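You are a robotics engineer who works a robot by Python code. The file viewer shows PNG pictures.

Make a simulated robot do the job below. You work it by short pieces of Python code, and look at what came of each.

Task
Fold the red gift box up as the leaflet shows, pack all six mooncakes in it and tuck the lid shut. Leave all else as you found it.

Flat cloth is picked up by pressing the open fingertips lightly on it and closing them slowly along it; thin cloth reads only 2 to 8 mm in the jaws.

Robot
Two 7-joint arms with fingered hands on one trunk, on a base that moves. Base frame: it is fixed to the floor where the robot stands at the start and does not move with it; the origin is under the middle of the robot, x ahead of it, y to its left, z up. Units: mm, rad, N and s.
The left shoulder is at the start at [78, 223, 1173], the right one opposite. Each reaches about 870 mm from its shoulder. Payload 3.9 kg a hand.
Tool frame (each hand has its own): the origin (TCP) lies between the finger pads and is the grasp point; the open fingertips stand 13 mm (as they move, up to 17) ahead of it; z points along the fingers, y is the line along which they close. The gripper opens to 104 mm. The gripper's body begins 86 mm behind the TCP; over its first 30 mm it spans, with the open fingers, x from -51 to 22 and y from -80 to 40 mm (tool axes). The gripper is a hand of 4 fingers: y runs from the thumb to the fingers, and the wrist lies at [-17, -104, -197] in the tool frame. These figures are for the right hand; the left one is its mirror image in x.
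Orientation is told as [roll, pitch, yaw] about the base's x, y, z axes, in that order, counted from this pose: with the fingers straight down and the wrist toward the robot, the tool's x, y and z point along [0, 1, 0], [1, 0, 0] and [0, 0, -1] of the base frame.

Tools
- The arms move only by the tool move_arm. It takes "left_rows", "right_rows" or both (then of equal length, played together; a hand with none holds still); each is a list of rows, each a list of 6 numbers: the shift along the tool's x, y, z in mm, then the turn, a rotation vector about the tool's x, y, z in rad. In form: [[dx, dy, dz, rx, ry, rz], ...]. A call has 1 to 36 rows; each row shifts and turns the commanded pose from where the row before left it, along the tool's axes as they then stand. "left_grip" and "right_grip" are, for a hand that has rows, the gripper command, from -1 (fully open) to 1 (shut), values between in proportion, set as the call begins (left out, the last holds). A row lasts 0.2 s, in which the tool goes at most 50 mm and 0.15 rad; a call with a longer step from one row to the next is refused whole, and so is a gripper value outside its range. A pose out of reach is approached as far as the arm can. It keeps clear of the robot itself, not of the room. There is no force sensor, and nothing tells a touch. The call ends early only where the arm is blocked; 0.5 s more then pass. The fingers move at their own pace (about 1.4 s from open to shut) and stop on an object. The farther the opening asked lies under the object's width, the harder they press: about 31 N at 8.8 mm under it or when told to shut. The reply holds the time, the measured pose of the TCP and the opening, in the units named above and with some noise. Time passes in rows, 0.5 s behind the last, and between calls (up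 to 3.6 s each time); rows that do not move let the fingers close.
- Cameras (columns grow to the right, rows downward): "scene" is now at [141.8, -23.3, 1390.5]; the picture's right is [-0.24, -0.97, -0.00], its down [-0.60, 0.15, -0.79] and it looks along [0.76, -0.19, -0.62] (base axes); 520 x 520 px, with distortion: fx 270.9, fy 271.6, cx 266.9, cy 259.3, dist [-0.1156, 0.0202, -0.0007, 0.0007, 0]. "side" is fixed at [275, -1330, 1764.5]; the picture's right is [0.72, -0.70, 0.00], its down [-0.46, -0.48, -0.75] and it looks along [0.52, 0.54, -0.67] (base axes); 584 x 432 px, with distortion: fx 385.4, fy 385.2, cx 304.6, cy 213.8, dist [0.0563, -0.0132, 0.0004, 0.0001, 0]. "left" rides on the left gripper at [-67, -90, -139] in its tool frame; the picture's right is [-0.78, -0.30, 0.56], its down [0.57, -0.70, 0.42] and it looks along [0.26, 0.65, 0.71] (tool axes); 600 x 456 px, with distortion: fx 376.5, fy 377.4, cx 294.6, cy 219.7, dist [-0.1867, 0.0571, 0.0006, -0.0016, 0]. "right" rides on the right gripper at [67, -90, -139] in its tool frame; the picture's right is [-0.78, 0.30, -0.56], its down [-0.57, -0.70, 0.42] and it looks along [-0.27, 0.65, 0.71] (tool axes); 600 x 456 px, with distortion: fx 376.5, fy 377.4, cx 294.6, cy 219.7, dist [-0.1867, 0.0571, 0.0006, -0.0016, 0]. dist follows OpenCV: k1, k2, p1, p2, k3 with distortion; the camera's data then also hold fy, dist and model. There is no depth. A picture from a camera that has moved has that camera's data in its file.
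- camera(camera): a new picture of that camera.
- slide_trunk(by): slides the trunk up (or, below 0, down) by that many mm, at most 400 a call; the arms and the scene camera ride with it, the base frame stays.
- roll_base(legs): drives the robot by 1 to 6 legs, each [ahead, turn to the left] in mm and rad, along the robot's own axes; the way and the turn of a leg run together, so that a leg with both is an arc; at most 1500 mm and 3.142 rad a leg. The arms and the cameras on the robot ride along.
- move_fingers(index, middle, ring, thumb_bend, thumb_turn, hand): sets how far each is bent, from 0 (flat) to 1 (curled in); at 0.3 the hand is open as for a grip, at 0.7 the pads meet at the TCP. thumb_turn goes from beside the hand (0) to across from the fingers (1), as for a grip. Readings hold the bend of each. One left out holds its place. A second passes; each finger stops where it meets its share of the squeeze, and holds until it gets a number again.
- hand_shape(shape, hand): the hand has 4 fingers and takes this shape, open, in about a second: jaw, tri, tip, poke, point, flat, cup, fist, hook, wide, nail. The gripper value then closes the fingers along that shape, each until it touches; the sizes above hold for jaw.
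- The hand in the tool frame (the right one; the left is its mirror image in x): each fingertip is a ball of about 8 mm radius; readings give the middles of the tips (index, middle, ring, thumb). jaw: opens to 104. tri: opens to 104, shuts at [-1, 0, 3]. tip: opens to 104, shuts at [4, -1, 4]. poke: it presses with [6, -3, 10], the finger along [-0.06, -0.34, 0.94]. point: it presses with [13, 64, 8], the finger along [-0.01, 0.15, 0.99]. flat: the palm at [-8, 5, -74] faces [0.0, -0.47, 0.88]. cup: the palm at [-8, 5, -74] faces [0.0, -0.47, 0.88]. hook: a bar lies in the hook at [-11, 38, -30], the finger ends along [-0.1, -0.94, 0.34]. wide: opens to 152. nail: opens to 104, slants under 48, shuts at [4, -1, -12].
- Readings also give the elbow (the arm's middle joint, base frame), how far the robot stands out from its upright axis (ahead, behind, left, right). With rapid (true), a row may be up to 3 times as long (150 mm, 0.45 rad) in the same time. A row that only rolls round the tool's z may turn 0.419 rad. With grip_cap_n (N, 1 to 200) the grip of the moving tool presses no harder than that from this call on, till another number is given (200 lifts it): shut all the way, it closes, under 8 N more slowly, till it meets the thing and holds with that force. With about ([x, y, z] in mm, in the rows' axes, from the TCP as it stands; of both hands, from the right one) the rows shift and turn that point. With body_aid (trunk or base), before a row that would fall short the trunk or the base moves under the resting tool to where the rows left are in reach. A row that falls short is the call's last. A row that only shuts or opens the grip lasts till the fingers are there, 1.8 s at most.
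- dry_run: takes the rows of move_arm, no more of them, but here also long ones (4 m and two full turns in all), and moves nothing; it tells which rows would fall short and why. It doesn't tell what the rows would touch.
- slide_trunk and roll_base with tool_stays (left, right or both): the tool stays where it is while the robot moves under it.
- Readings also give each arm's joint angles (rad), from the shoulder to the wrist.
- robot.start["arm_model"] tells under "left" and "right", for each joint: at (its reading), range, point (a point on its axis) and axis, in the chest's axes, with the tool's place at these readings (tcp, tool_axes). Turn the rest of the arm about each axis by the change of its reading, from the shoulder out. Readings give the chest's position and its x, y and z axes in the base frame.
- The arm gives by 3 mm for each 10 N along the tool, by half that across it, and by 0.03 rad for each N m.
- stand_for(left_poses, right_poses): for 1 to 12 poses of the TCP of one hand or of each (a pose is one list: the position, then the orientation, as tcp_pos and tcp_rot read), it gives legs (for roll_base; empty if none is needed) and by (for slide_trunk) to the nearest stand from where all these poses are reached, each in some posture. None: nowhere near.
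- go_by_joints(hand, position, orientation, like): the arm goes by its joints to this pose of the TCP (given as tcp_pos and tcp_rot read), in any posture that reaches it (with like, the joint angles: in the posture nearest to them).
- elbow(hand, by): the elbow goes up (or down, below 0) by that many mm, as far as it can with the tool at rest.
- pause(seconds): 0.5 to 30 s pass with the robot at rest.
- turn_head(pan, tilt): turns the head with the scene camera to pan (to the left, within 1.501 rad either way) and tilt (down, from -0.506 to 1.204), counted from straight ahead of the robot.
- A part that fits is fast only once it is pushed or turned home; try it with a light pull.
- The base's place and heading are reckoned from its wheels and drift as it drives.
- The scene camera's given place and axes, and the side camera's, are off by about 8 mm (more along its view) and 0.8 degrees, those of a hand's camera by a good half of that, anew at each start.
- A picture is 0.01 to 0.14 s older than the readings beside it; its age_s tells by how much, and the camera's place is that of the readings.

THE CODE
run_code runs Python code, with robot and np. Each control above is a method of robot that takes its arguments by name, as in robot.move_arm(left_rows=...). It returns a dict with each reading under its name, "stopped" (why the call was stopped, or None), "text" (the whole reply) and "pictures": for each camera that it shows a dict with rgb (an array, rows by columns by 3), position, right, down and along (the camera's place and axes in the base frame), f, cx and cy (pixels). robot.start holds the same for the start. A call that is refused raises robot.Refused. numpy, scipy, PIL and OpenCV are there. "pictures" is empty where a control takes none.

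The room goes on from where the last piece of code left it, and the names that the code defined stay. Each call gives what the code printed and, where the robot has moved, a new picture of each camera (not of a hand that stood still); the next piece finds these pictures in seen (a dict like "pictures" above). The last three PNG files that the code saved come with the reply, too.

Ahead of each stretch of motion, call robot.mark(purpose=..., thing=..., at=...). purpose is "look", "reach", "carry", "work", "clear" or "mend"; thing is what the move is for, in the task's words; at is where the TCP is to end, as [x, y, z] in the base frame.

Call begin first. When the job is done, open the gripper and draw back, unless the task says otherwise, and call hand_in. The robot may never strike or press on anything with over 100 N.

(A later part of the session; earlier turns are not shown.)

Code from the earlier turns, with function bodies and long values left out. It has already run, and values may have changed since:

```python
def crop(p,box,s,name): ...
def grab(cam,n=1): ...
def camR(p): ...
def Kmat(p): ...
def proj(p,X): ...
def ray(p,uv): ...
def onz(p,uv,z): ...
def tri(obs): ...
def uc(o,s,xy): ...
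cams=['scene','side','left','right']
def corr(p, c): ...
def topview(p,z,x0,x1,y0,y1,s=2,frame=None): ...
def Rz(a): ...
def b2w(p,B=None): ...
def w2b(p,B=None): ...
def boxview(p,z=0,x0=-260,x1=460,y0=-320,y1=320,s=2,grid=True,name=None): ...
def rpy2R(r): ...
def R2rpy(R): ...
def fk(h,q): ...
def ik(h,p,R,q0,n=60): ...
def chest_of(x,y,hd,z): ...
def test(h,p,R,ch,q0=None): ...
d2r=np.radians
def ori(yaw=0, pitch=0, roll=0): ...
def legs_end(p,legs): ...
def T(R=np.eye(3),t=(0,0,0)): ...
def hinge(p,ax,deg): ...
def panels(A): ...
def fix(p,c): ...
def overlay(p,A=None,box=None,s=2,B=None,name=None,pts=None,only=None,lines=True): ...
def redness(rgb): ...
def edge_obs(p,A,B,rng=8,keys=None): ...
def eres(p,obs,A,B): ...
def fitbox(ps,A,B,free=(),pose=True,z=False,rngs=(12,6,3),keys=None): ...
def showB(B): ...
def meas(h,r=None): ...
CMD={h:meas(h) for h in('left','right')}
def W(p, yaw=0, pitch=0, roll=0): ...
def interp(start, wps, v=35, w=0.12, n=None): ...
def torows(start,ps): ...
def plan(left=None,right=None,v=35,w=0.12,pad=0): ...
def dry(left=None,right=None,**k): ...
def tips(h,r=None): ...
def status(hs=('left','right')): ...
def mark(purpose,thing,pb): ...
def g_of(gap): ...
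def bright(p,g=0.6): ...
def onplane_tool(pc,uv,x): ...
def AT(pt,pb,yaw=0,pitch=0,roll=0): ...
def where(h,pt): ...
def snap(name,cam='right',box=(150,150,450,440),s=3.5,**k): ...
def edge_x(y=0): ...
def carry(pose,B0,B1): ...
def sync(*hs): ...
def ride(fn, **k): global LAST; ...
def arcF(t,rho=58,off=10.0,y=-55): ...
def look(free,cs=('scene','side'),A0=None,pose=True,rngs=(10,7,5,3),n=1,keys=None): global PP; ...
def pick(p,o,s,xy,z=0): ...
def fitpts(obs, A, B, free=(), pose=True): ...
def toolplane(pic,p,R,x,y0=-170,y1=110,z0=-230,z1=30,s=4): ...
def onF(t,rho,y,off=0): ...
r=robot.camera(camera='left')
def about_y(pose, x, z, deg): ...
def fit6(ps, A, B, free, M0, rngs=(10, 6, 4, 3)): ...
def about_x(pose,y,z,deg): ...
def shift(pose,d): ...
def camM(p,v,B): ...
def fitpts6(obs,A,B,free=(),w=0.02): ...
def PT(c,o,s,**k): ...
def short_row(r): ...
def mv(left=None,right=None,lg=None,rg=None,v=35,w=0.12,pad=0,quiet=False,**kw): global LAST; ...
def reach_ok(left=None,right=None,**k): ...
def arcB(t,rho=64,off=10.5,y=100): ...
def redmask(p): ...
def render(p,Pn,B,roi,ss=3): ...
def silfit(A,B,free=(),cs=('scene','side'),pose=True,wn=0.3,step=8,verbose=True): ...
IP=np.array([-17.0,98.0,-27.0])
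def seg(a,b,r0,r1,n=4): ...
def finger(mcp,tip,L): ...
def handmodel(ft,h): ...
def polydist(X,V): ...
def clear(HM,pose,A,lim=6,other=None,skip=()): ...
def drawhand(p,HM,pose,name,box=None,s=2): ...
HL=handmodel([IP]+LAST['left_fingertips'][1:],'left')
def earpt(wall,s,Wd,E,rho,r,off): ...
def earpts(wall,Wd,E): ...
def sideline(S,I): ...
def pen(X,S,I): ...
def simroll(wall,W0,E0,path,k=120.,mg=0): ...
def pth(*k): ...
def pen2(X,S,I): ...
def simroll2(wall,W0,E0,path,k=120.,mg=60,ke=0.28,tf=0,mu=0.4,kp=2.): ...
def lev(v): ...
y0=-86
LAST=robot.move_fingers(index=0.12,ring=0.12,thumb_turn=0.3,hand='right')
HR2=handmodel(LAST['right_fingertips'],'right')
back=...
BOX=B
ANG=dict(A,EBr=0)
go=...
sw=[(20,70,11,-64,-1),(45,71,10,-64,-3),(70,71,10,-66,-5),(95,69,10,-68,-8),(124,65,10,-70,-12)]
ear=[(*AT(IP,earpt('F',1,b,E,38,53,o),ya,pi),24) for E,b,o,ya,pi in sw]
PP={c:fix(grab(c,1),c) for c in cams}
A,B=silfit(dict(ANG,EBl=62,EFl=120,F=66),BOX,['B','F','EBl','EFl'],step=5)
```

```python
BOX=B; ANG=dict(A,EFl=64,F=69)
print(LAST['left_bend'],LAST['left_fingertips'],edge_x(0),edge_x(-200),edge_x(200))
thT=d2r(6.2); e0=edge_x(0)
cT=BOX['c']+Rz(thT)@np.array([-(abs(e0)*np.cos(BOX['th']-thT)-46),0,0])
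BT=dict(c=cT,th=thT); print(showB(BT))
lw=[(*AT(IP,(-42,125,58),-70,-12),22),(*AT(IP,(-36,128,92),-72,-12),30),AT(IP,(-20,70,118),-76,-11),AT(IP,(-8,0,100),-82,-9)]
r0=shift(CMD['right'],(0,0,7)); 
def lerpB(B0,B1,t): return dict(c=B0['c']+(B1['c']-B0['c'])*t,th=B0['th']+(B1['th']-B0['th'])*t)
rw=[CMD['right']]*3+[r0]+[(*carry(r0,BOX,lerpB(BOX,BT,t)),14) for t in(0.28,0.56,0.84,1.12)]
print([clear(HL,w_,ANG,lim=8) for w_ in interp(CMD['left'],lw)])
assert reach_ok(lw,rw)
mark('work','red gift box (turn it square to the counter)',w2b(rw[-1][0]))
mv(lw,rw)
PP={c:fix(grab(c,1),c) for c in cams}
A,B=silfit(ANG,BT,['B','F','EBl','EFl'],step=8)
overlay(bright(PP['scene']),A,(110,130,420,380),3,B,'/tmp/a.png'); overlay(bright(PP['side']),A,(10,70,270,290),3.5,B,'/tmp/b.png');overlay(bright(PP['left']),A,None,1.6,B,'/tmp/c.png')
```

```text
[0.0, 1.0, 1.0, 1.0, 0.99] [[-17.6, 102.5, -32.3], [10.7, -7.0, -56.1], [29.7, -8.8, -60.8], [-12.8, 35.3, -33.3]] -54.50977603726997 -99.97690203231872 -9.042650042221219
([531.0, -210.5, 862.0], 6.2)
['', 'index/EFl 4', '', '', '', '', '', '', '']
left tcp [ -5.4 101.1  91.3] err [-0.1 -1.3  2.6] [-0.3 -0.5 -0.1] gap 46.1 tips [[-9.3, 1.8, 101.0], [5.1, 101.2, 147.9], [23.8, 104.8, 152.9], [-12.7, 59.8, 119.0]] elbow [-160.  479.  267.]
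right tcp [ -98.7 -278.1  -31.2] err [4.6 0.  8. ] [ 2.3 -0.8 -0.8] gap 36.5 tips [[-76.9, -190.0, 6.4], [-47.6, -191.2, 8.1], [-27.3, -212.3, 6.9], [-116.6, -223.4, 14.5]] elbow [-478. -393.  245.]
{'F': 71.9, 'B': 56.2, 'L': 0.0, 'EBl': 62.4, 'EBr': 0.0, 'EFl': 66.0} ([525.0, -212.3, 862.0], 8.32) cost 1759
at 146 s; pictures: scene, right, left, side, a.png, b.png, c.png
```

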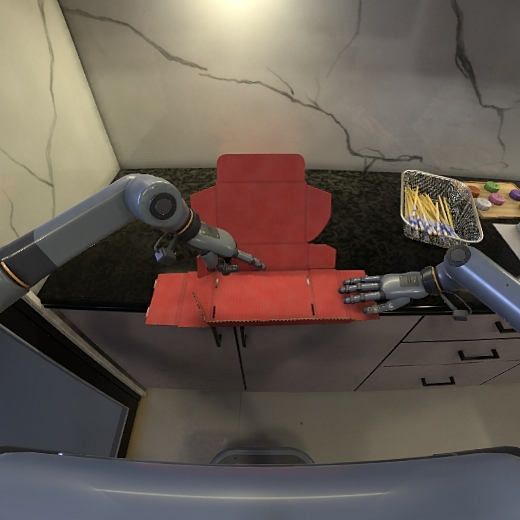

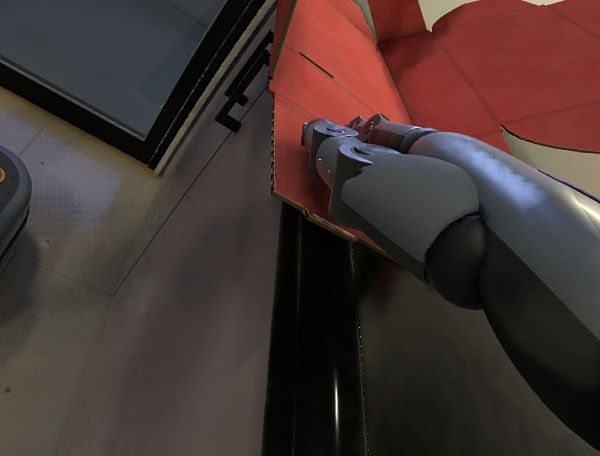

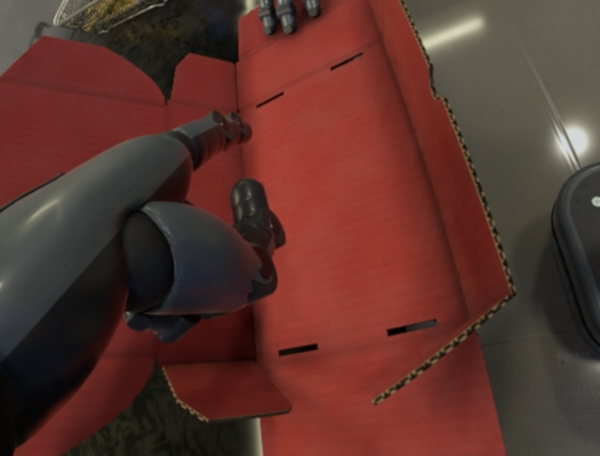

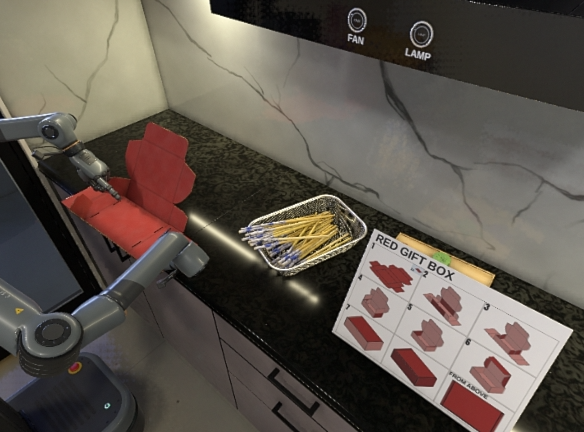

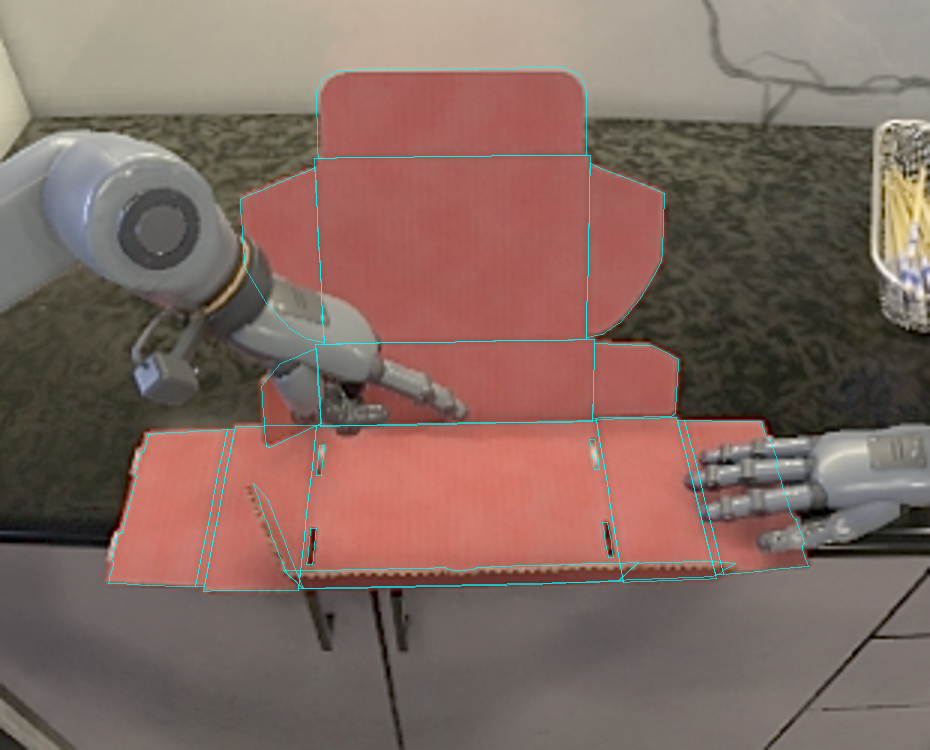

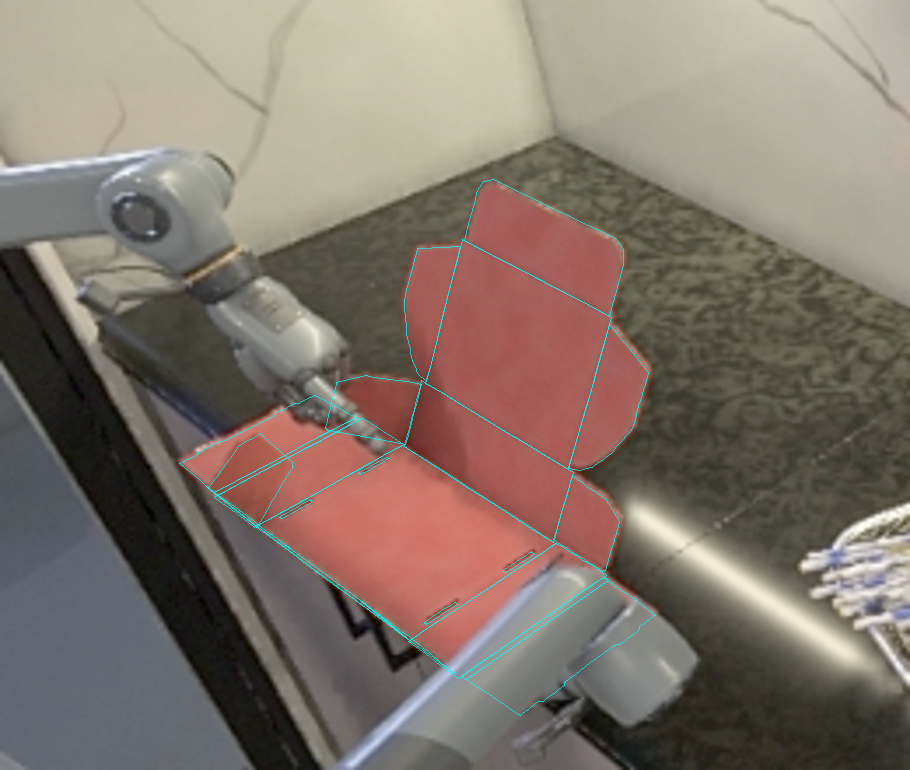

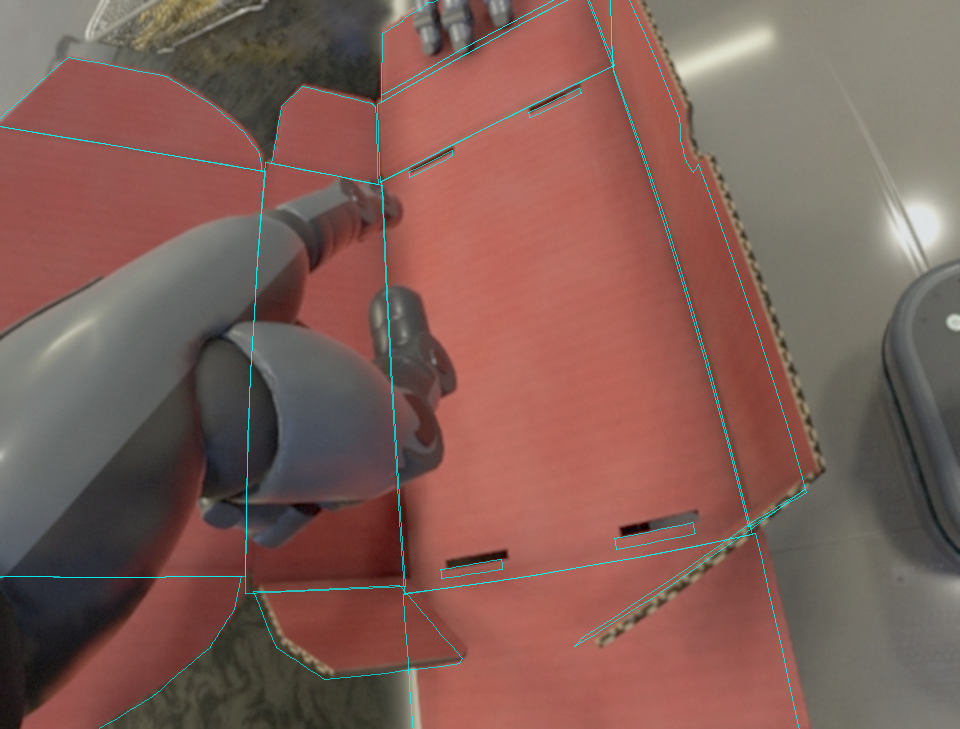

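```python
BOX=B; ANG=dict(A,F=68.5,EFl=65,EBl=63); print(edge_x(-200),edge_x(0),edge_x(200))
IPL=[-17.6,102.5,-32.3]; IPR=[17.2,99,-27]
HL=handmodel(LAST['left_fingertips'],'left'); HRi=handmodel(np.array([[-17.2,99,-27]]+LAST['left_fingertips'][1:])*[-1,1,1],'right')
Lh=AT(IPL,(8,-38,-9),-84,-9)
lw=[AT(IPL,(8,-38,28),-84,-9),(*Lh,14)]
print([clear(HL,w_,ANG,lim=8,skip=('floor',)) for w_ in interp(CMD['left'],lw)][:4], clear(HL,AT(IPL,(8,-38,9.5),-84,-5),ANG,lim=15))
n0=len(interp(CMD['left'],lw))
rw=[CMD['right']]*n0+[(*shift(CMD['right'],(0,0,42)),22),AT(IPR,(-105,-232,72),74,4)]
print([clear(HR2,w_,ANG,lim=8) for w_ in interp(CMD['right'],rw)][n0+1:])
assert reach_ok(lw,rw)
mark('reach','red gift box (hold its floor)',w2b(Lh[0]))
mv(lw,rw,v=38)
LAST=robot.move_fingers(index=0,middle=1,ring=1,thumb_bend=1,thumb_turn=1,hand='right'); status(); print(LAST['right_fingertips'])
PP={c:fix(grab(c,1),c) for c in cams}
A,B=silfit(ANG,BOX,['B'],step=4)
```

```text
-47.30238718581282 -39.89723856518145 -32.49208994455009
['', '', '', 'indextip/counter 2'] indextip/floor -7, indextip/counter -5, middle/floor 4, thumb/floor 4, thumbtip/floor 4, middle/counter 6, thumb/counter 7, thumbtip/counter 7, index/floor 7, ring/floor 9, index/counter 10, ring/counter 12
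['', '', '', '']
left tcp [ 14.9  66.3 -13.2] err [ 0.5 -3.3 11.7] [-4.2 -1.2 -0.4] gap 47.4 tips [[7.9, -33.5, 4.9], [25.2, 69.7, 43.3], [43.9, 73.0, 48.2], [5.8, 27.3, 17.1]] elbow [-218.  395.  212.]
right tcp [-115.8 -329.9   41.6] err [-0.6 -0.   3.4] [ 0.  -0.2  0.1] gap 34.3 tips [[-107.1, -242.9, 63.0], [-76.8, -234.6, 66.2], [-57.2, -259.7, 60.2], [-140.4, -273.7, 83.1]] elbow [-451. -501.  360.]
left tcp [ 16.4  66.6 -11.7] err [ 2.  -3.  13.2] [-4.2 -1.2 -0.3] gap 47.0 tips [[9.1, -32.0, 6.7], [26.6, 70.0, 44.8], [45.4, 73.3, 49.7], [7.4, 27.6, 18.6]] elbow [-219.  395.  211.]
right tcp [-115.1 -330.2   40. ] err [ 0.1 -0.3  1.8] [ 0.1 -0.1  0.1] gap 46.2 tips [[-105.5, -235.4, 70.1], [-102.0, -326.1, 37.8], [-89.8, -344.2, 49.2], [-120.4, -295.2, 75.3]] elbow [-452. -499.  359.]
[[16.7, 95.7, -23.4], [-11.5, 7.4, 2.7], [-28.2, -5.9, -9.6], [14.6, 34.6, -32.9]]
{'F': 68.5, 'B': 56.4, 'L': 0.0, 'EBl': 63.0, 'EBr': 0.0, 'EFl': 65.0} ([525.7, -214.8, 862.0], 8.37) cost 2069
at 151 s; pictures: scene, right, left, side
```

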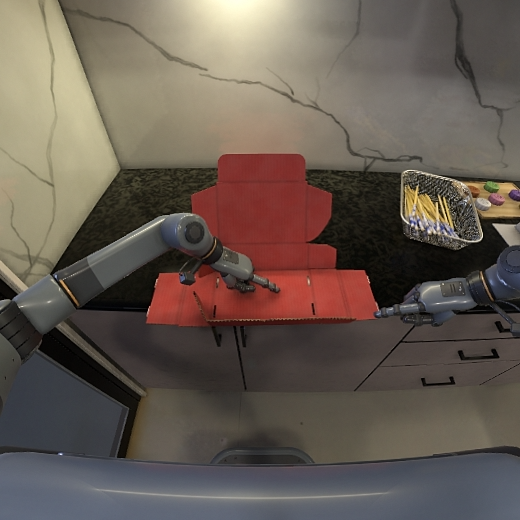

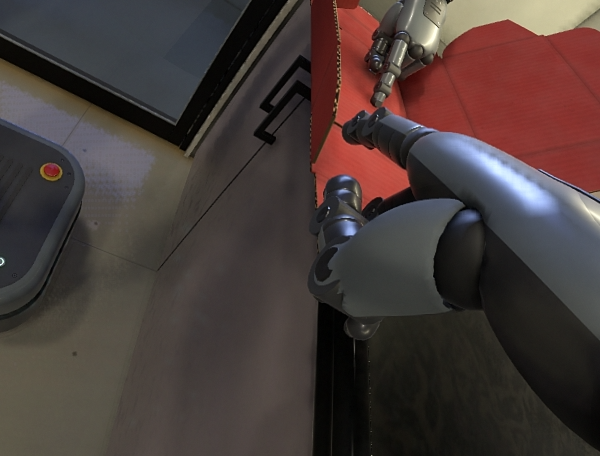

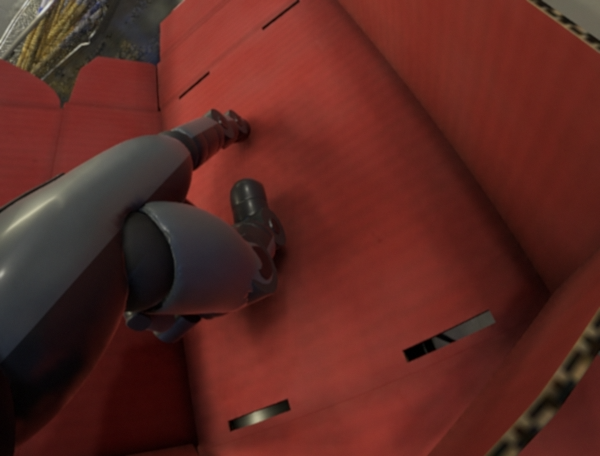

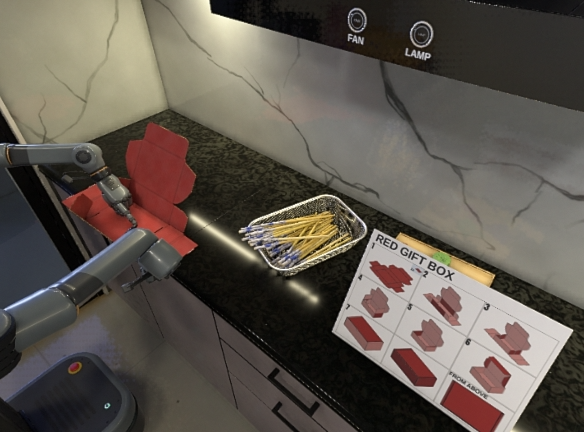

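```python
BOX=B; ANG=A
r=robot.camera(camera='right'); print(r.get('right_fingertips'),r.get('right_bend'),r['clock'])
if 'right_fingertips' in r: HRi=handmodel(r['right_fingertips'],'right'); IPR=r['right_fingertips'][0]
Lnow=meas('left')
go=[(*AT(IPR,(-114,-182,36),66,-2),28)]
sw=[(20,70,11,66,-3),(45,71,10,66,-5),(70,71,10,68,-7),(95,69,10,70,-9),(124,65,10,72,-12)]
ear=[(*AT(IPR,earpt('F',-1,b,E,38,53,o),ya,pi),24) for E,b,o,ya,pi in sw]
print([clear(HRi,w_,ANG,lim=6) for w_ in interp(CMD['right'],go)])
for (E,b,o,ya,pi),w_ in zip(sw,ear): print(E,earpt('F',-1,b,E,38,53,o).round(),clear(HRi,w_,dict(ANG,F=b,EFr=E),other=(HL,Lnow)))
go2=[(*AT(IPR,(-42,-130,56),72,-9),24),(*AT(IPR,(-40,-180,56),74,-4),30),AT(IPR,(40,-218,54),78,4),AT(IPR,(122,-214,42),80,10),(*AT(IPR,(128,-178,34),80,11),26),(*AT(IPR,(110,-175,34),80,11),22)]
sw2=[(25,58,12),(50,60,10),(75,60,10),(100,58,10),(122,55,10)]
ear2=[(*AT(IPR,earpt('B',-1,b,E,38,52,o),80,9),22) for E,b,o in sw2]
print([clear(HRi,w_,dict(ANG,EFr=64),lim=6) for w_ in interp(ear[-1][:2],go2)])
for (E,b,o),w_ in zip(sw2,ear2): print(E,earpt('B',-1,b,E,38,52,o).round(),clear(HRi,w_,dict(ANG,B=b,EFr=64,EBr=E),other=(HL,Lnow)))
print(reach_ok(None,go+ear+go2+ear2), len(interp(CMD['right'],go+ear+go2+ear2)))
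for w_ in go2: print((w_[0]+w_[1]@np.array([-17,-104,-197])).round())
```

```text
Traceback (most recent call last):
  File "code94", line 2, in <module>
    r=robot.camera(camera='right'); print(r.get('right_fingertips'),r.get('right_bend'),r['clock'])
                                                                                        ~^^^^^^^^^
KeyError: 'clock'
at 151 s; pictures: none, as the robot has not moved
```

```python
HRi=handmodel(LAST['right_fingertips'],'right'); IPR=LAST['right_fingertips'][0]
Lnow=meas('left')
go=[(*AT(IPR,(-114,-182,36),66,-2),28)]
sw=[(20,70,11,66,-3),(45,71,10,66,-5),(70,71,10,68,-7),(95,69,10,70,-9),(124,65,10,72,-12)]
ear=[(*AT(IPR,earpt('F',-1,b,E,38,53,o),ya,pi),24) for E,b,o,ya,pi in sw]
print([clear(HRi,w_,ANG,lim=6) for w_ in interp(CMD['right'],go)])
for (E,b,o,ya,pi),w_ in zip(sw,ear): print(E,earpt('F',-1,b,E,38,53,o).round(),clear(HRi,w_,dict(ANG,F=b,EFr=E),other=(HL,Lnow)))
go2=[(*AT(IPR,(-42,-130,56),72,-9),24),(*AT(IPR,(-40,-180,58),74,-4),30),AT(IPR,(40,-218,58),78,2),AT(IPR,(122,-214,46),80,8),(*AT(IPR,(128,-178,36),80,10),26),(*AT(IPR,(110,-175,36),80,10),22)]
sw2=[(25,58,12),(50,60,10),(75,60,10),(100,58,10),(122,55,10)]
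ear2=[(*AT(IPR,earpt('B',-1,b,E,38,52,o),80,9),22) for E,b,o in sw2]
print([clear(HRi,w_,dict(ANG,EFr=64),lim=6) for w_ in interp(ear[-1][:2],go2)])
for (E,b,o),w_ in zip(sw2,ear2): print(E,earpt('B',-1,b,E,38,52,o).round(),clear(HRi,w_,dict(ANG,B=b,EFr=64,EBr=E),other=(HL,Lnow)))
print(reach_ok(None,go+ear+go2+ear2), len(interp(CMD['right'],go+ear+go2+ear2)))
for w_ in go2: print((w_[0]+w_[1]@np.array([-17,-104,-197])).round())
```

```text
['', 'indextip/EFr 5', 'index/EFr 5, indextip/EFr 5']
20 [ -85. -174.   38.] index/EFr -0, indextip/EFr -0
45 [ -63. -165.   45.] index/EFr 1, indextip/EFr 1
70 [ -48. -148.   50.] indextip/EFr 1, index/EFr 3
95 [ -43. -126.   54.] indextip/EFr 1, index/EFr 5
124 [-50. -99.  55.] indextip/EFr 1
['', 'index/EFr -1, indextip/EFr 3', 'indextip/EFr -3, index/EFr -1', '', '', '', '', '', '', 'middletip/counter 1', 'middletip/counter -5, middle/counter 4, ringtip/counter 5', 'middletip/counter -8, middle/counter -2, ringtip/counter -2, ring/counter 5, index/EBr 6, indextip/EBr 6', 'index/EBr -9, indextip/EBr -9, middletip/counter -8, middle/counter -2, ringtip/counter -2, ring/counter 5']
25 [  90. -173.   37.] middletip/counter -8, index/EBr -1, indextip/EBr -0, middle/counter 1, ringtip/counter 1
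50 [  70. -162.   49.] indextip/EBr 2, middletip/counter 3, middletip/Ir 3, index/EBr 3
75 [  57. -144.   56.] indextip/EBr 2
100 [  55. -121.   59.] indextip/EBr 2
122 [  61. -102.   59.] indextip/EBr 2
True 33
[ 508. -523. 1121.]
[ 521. -589. 1107.]
[ 618. -632. 1087.]
[ 705. -632. 1052.]
[ 706. -600. 1034.]
[ 687. -600. 1034.]
at 151 s; pictures: scene, side
```

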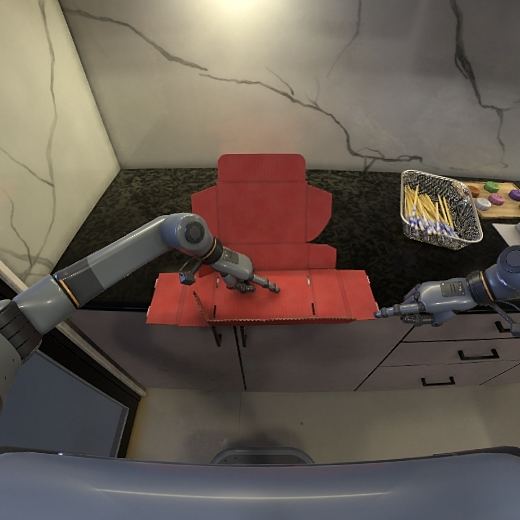

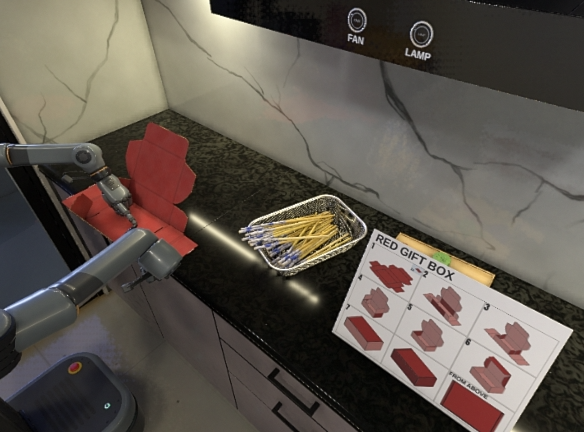

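```python
mark('work','front-right ear of the red gift box',w2b(ear[-1][0]))
mv(None,go+ear,v=38); status(['left']); print(LAST['right_fingertips'],LAST['right_bend'])
PP={c:fix(grab(c,1),c) for c in cams}
A,B=silfit(dict(ANG,EFr=120),BOX,['B','F','EFr'],step=4)
overlay(bright(PP['scene']),A,(110,130,420,380),3,B,'/tmp/a.png',pts=b2w(tips('right')));overlay(bright(PP['right']),A,None,1.6,B,'/tmp/c.png')
```

```text
right tcp [ -66.5 -198.9   52.4] err [-1.8 -0.8  0.8] [ 0.3 -0.3 -0.1] gap 41.3 tips [[-53.4, -107.2, 50.9], [-57.3, -206.5, 100.9], [-38.0, -206.7, 113.1], [-65.2, -154.8, 78.3]] elbow [-348. -480.  284.]
left tcp [ 16.1  69.  -11.7] err [ 2.  -3.1 13.2] [-4.2 -1.2 -0.3] gap 47.0 tips [[8.7, -29.6, 6.7], [26.3, 72.4, 44.8], [45.0, 75.7, 49.7], [7.0, 30.0, 18.6]] elbow [-215.  398.  210.]
[[15.9, 89.6, -17.1], [-11.3, -14.1, -46.6], [-29.8, -10.9, -59.6], [12.3, 36.2, -34.0]] [0.05, 0.95, 0.99, 1.0, 1.0]
{'F': 72.4, 'B': 56.3, 'L': 0.0, 'EBl': 63.0, 'EBr': 0.0, 'EFl': 65.0, 'EFr': 120.8} ([525.6, -214.3, 862.0], 8.27) cost 2499
at 155 s; pictures: scene, right, side, a.png, c.png
```

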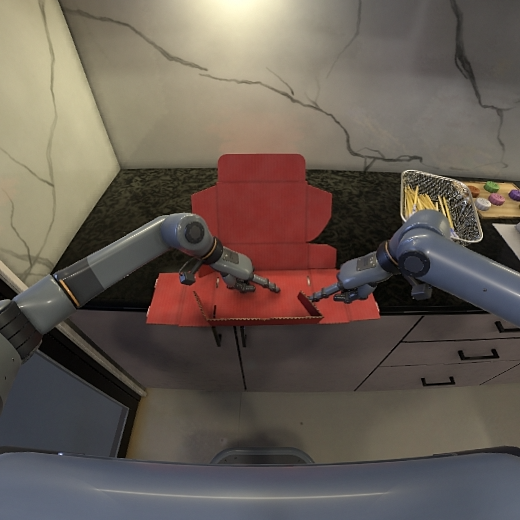

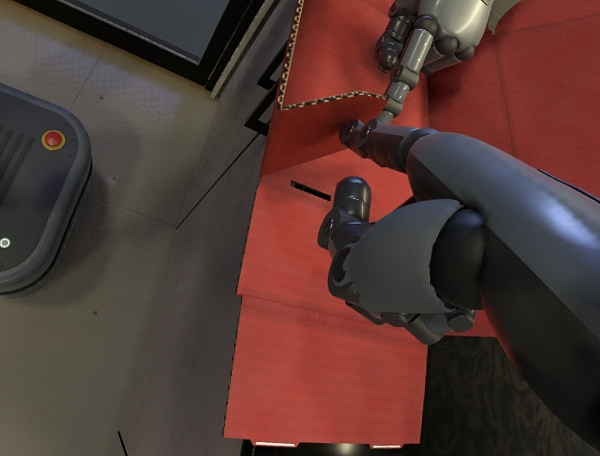

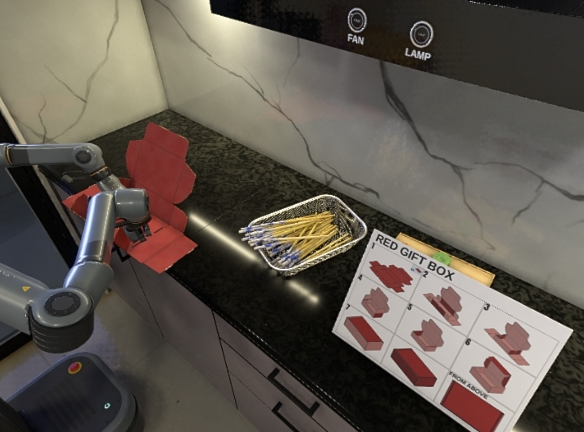

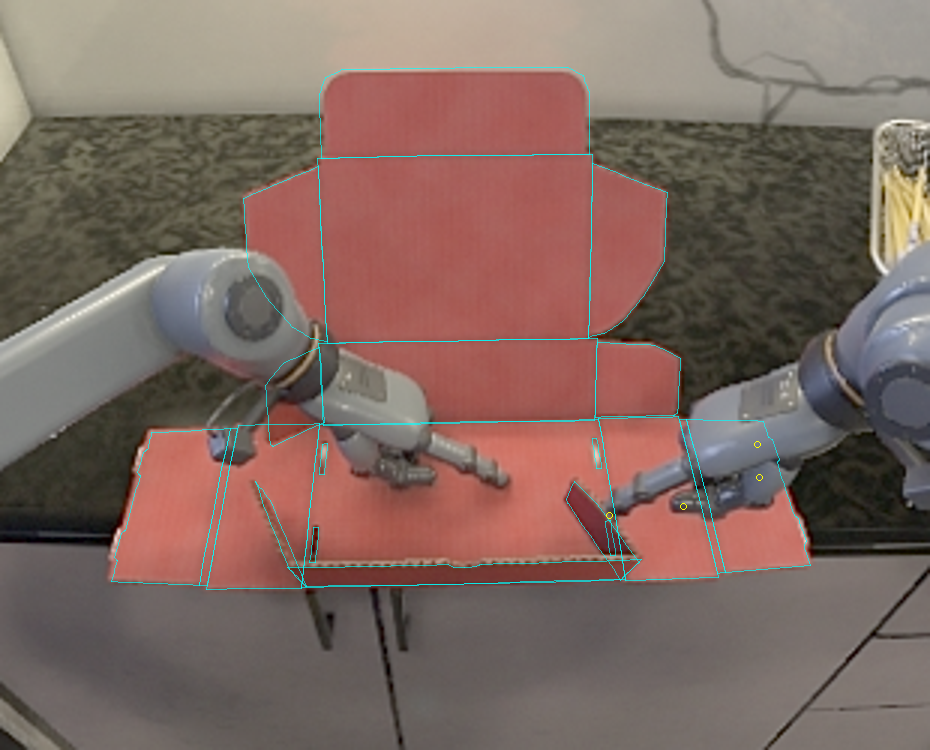

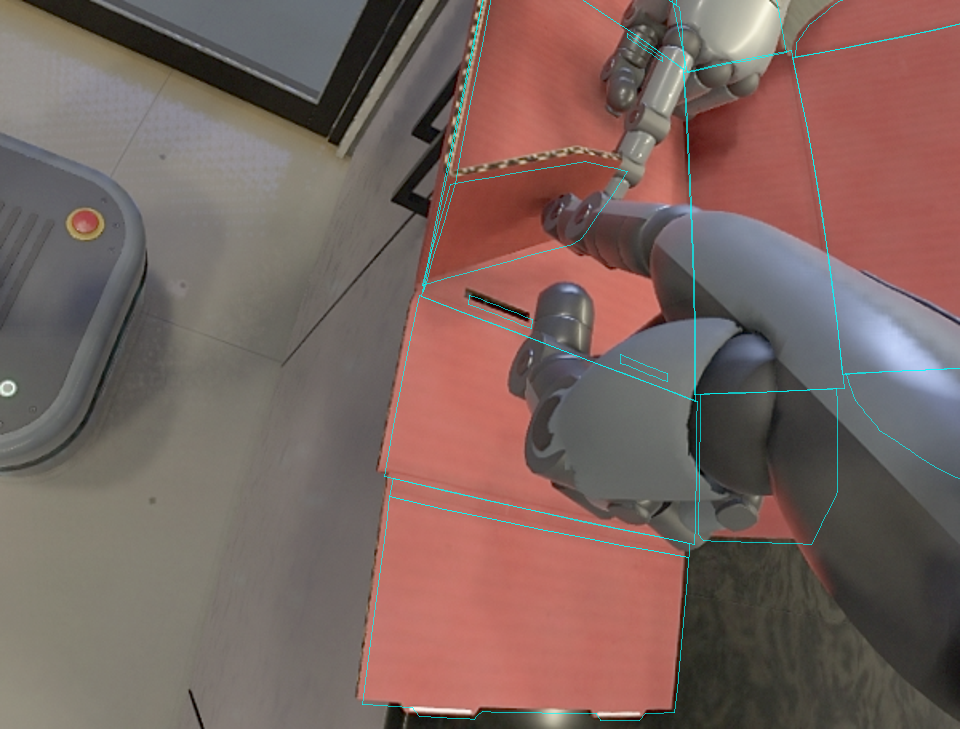

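```python
HRi=handmodel(LAST['right_fingertips'],'right'); IPR=[16,91,-19]
go2=[(*AT(IPR,(-42,-135,53),72,-9),24),(*AT(IPR,(-42,-184,56),74,-4),30),AT(IPR,(40,-218,56),78,2),AT(IPR,(122,-214,44),80,8),(*AT(IPR,(128,-178,35),80,10),26),(*AT(IPR,(110,-175,35),80,10),22)]
ear2=[(*AT(IPR,earpt('B',-1,b,E,38,52,o),80,9),22) for E,b,o in sw2]
print([clear(HRi,w_,dict(ANG,EFr=62),lim=6) for w_ in interp(CMD['right'],go2)])
assert reach_ok(None,go2+ear2)
mark('work','back-right ear of the red gift box',w2b(ear2[-1][0]))
mv(None,go2+ear2,v=38)
PP={c:fix(grab(c,1),c) for c in cams}
A,B=silfit(dict(ANG,EFr=62,EBr=118),BOX,['B','EBr'],step=4)
overlay(bright(PP['scene']),A,(110,130,420,380),3,B,'/tmp/a.png',pts=b2w(tips('right')));overlay(bright(PP['left']),A,None,1.6,B,'/tmp/b.png');overlay(bright(PP['right']),A,None,1.6,B,'/tmp/c.png')
```

```text
['', 'index/EFr -4, indextip/EFr 0', 'index/EFr 1, indextip/EFr 1', '', '', '', '', '', '', '', '', 'index/EBr 6, indextip/EBr 6', 'index/EBr -10, indextip/EBr -10']
right tcp [  60.7 -189.8   29.8] err [-0.8  0.1  4.1] [ 1.4 -0.  -0. ] gap 44.4 tips [[59.3, -100.4, 69.4], [67.7, -208.4, 82.8], [86.4, -216.3, 87.2], [53.7, -158.7, 69.8]] elbow [-281. -426.  229.]
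{'F': 68.5, 'B': 83.8, 'L': 0.0, 'EBl': 63.0, 'EBr': 125.0, 'EFl': 65.0, 'EFr': 62.0} ([526.3, -214.4, 862.0], 8.23) cost 2247
at 160 s; pictures: scene, right, side, a.png, b.png, c.png
```

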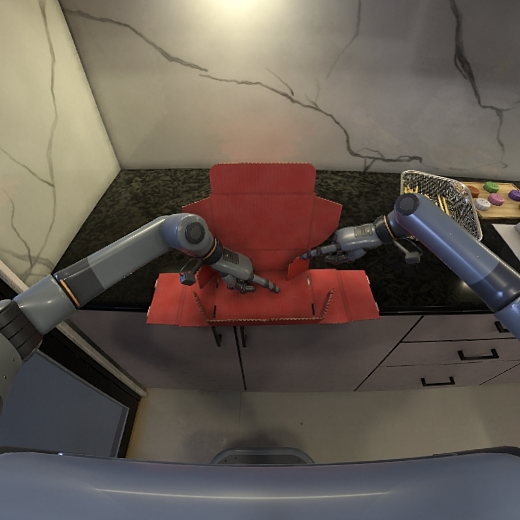

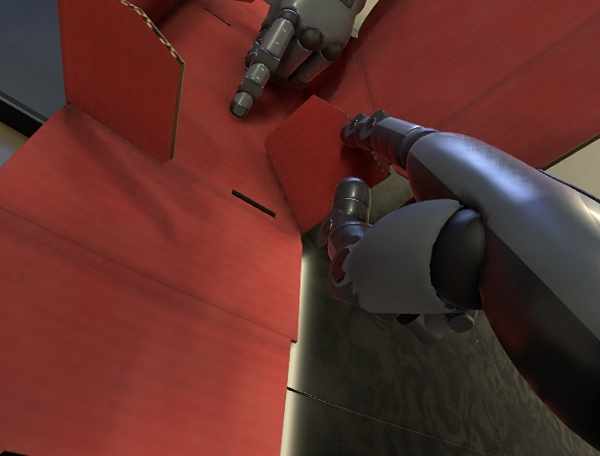

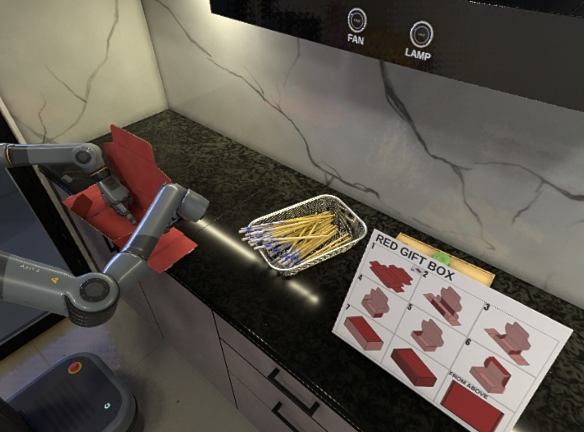

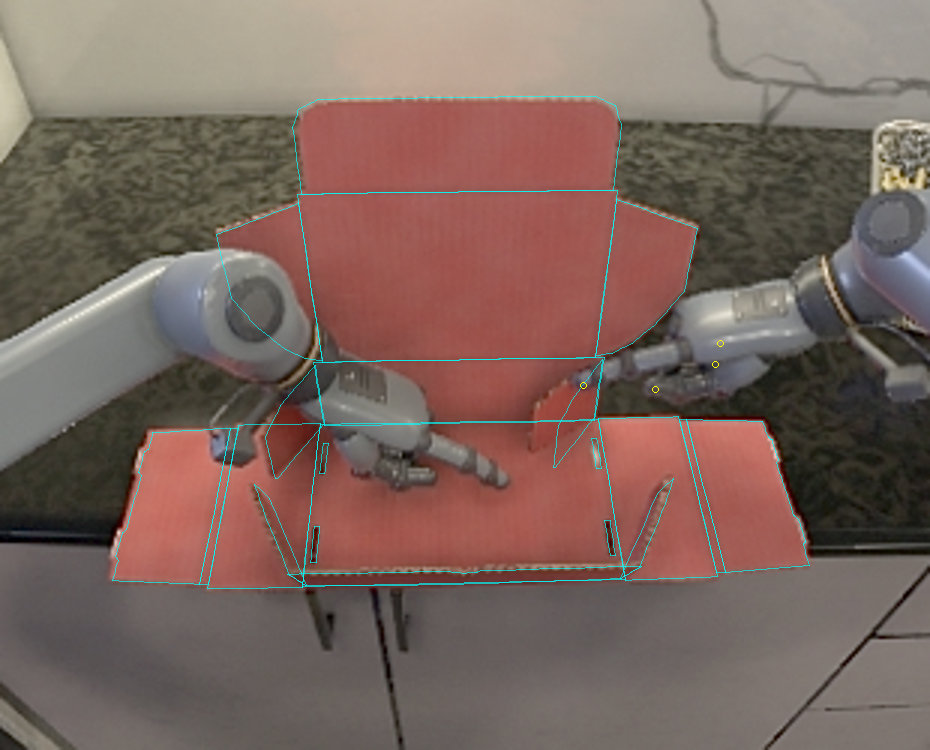

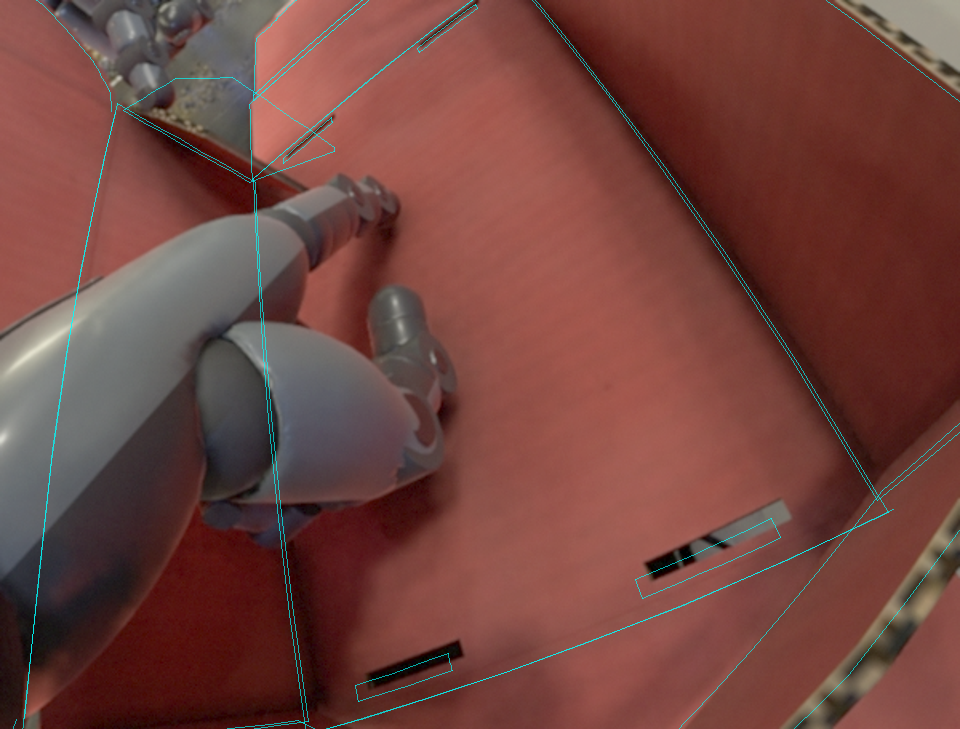

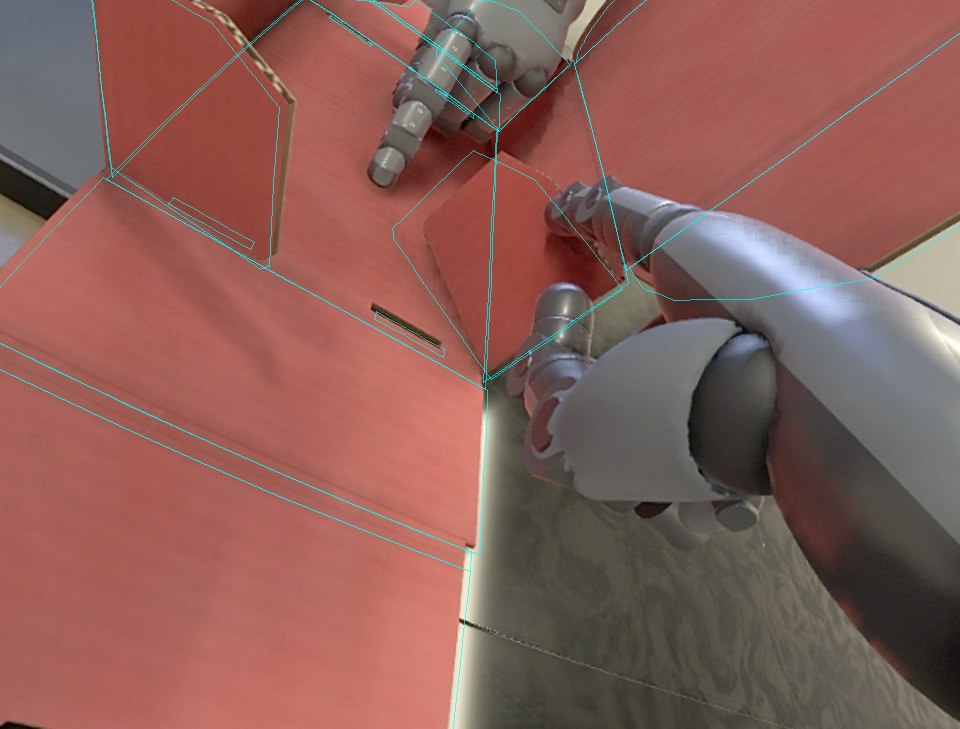

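```python
BOX=B; ANG=dict(A,EBr=142)
PP={c:fix(grab(c,4),c) for c in cams}
crop(bright(PP['scene']),(270,215,380,300),8,'/tmp/a.png'); crop(bright(PP['left']),(20,0,240,150),4.5,'/tmp/b.png'); crop(bright(PP['right']),(240,60,480,270),4,'/tmp/c.png')
print(LAST['right_fingertips'],clear(handmodel(LAST['right_fingertips'],'right'),meas('right'),ANG,lim=12))
```

```text
[[16.9, 93.5, -23.1], [-10.2, -7.2, -55.2], [-29.9, -10.9, -60.4], [12.3, 36.2, -34.0]] indextip/EBr 1, ring/Dr 4, middle/Dr 6, palm/Dr 7, index/EBr 10
at 160 s; pictures: a.png, b.png, c.png
```

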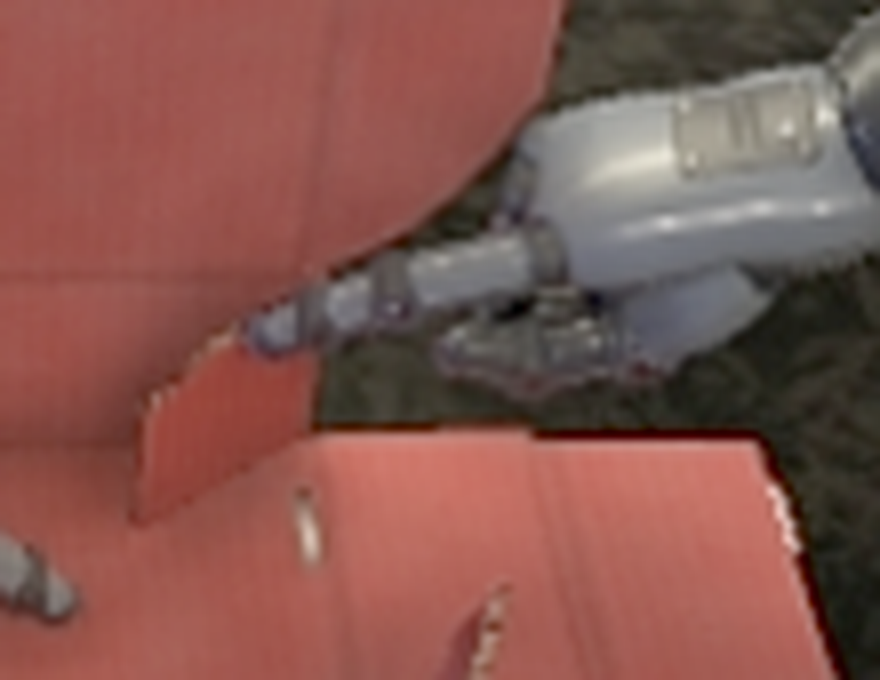

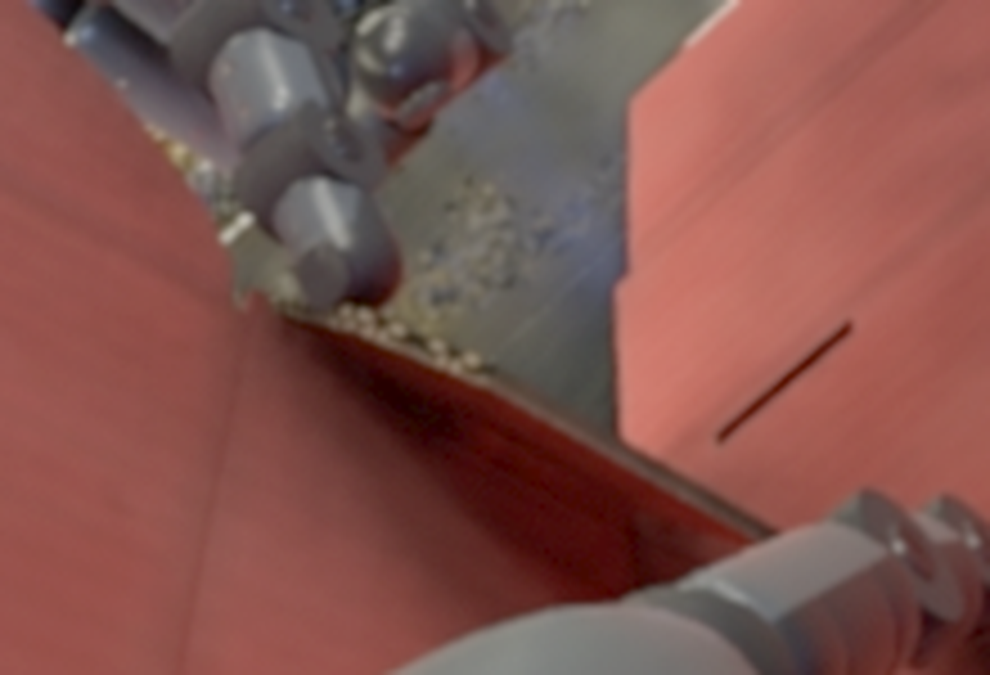

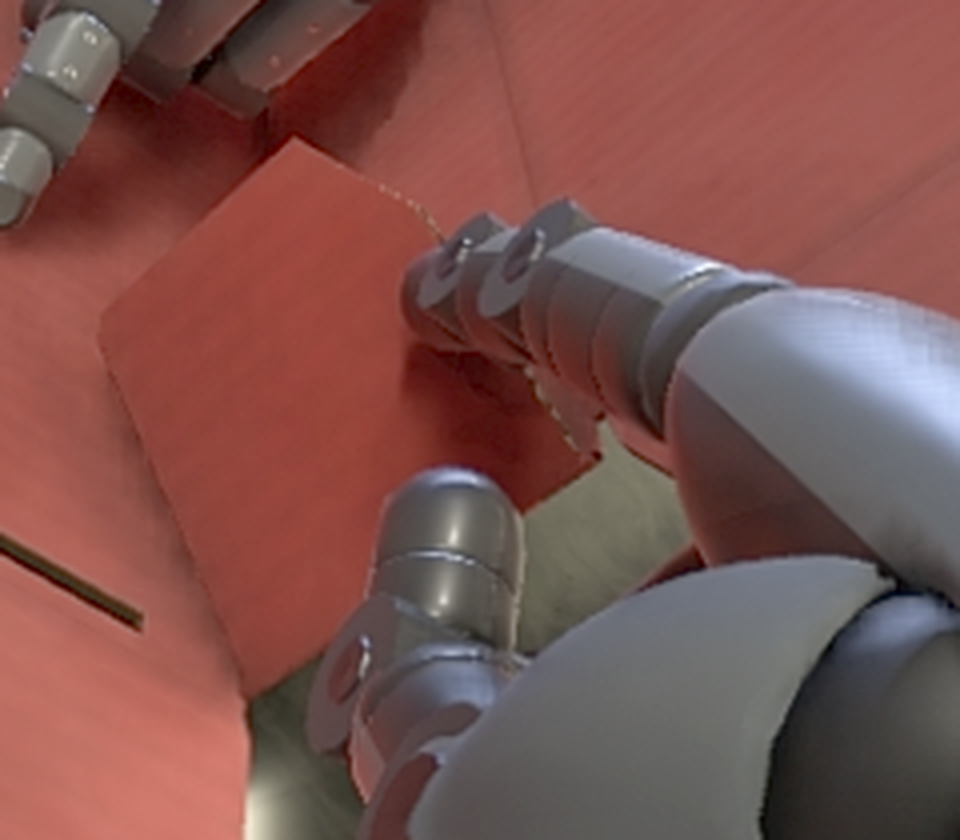

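```python
def jawtips(gap,h='right'):
    t=gap/104; o=np.array([[12,59,3],[-11,60,4],[-35,60,0],[0,-60,1.]]); s=np.array([[7,8,4],[-11,8,4],[-30,8,0],[0,-9,3.]])
    f=s+(o-s)*t; f[:,2]+=4*t*(1-t)*4
    return f*[1 if h=='right' else -1,1,1]
def Dpose(Bd,E=98,r=56,rho=42,roll=-16,back=0):
    p=earpt('B',-1,90,E,rho,r,0); P=AT([0,0,3],p,180-E,0,roll); P=(P[0]-back*P[1][:,2],P[1])
    return about_y(P,79.5,-0.8,90-Bd)
for roll in(-16,16):
    P=Dpose(90,roll=roll); print(roll,w2b(P[0]+P[1]@np.array([-17,-104,-197])).round())
for Bd,E,gap,back in((56,70,104,75),(56,70,70,30),(56,70,70,0),(56,98,3,0),(75,98,3,0),(90,98,3,0)):
    for roll in(-16,16):
        P=Dpose(Bd,roll=roll,back=back); print(Bd,gap,back,roll,w2b(P[0]).round(),clear(handmodel(jawtips(gap),'right'),P,dict(ANG,B=Bd,EBr=E),lim=10,other=(HL,meas('left'))))
print(clear(HL,meas('left'),dict(ANG,B=90),lim=10))
```

```text
-16 [ -29. -210.  238.]
16 [  80. -226.  229.]
56 104 75 -16 [  81. -110.  139.] 
56 104 75 16 [ 117. -116.  115.] palm/Dr -15, palm/L -13, middle/L -11, ringtip/L -1, middletip/L 0, thenar/Dr 2, ring/L 2, index/L 7, ring_w/Dr 10
56 70 30 -16 [  67. -112.   96.] thumbtip/EBr 7
56 70 30 16 [  82. -114.   86.] ring_w/Dr -30, palm/Dr -17, ring/L -11, palm/L -8, ringtip/L -6, ring/B -6, ringtip/B -6, middle/L -3, wrist/Dr -1, thumbtip/EBr 9
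56 70 0 -16 [  58. -113.   68.] thumb/EBr -1, thumbtip/EBr -1, ringtip/B 7, ring/B 10
56 70 0 16 [  59. -113.   67.] ring_w/Dr -25, wrist/Dr -18, palm/Dr -18, palm/L -14, ring/L -11, ring/B -7, ringtip/B 2, thumb/EBr 3, thumbtip/EBr 3, middle/L 5
56 3 0 -16 [  58. -113.   68.] indextip/EBr -1, middletip/EBr -1, ringtip/EBr -1, thumbtip/EBr 2, index/EBr 5, ring/EBr 10
56 3 0 16 [  59. -113.   67.] ring_w/Dr -25, wrist/Dr -18, palm/Dr -18, palm/L -14, ring/L -12, ring/B -3, indextip/EBr -1, middletip/EBr -1, ringtip/EBr -1, thumbtip/EBr 2, index/EBr 5, middle/L 5, ringtip/B 8, ring/EBr 10
75 3 0 -16 [  37. -113.   57.] indextip/EBr -1, ringtip/EBr -1, middletip/EBr -1, thumbtip/EBr 2, index/EBr 5, ring/EBr 10
75 3 0 16 [  38. -113.   57.] ring_w/Dr -25, wrist/Dr -18, palm/Dr -18, palm/L -14, ring/L -12, ring/B -3, indextip/EBr -1, ringtip/EBr -1, middletip/EBr -1, thumbtip/EBr 2, index/EBr 5, middle/L 5, ringtip/B 8, ring/EBr 10
90 3 0 -16 [  23. -113.   44.] indextip/EBr -1, middletip/EBr -1, ringtip/EBr -1, thumbtip/EBr 2, index/EBr 5, ring/EBr 10
90 3 0 16 [  25. -113.   44.] ring_w/Dr -25, wrist/Dr -18, palm/Dr -18, palm/L -14, ring/L -12, ring/B -3, indextip/EBr -1, ringtip/EBr -1, middletip/EBr -1, thumbtip/EBr 2, index/EBr 5, middle/L 5, ringtip/B 8, ring/EBr 10
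indextip/floor -5, indextip/counter -2, wrist/Dl 3, middle/floor 6, thumb/floor 6, thumbtip/floor 6, middle/counter 9, thumb/counter 9, thumbtip/counter 9, index/floor 10
at 160 s; pictures: none, as the robot has not moved
```

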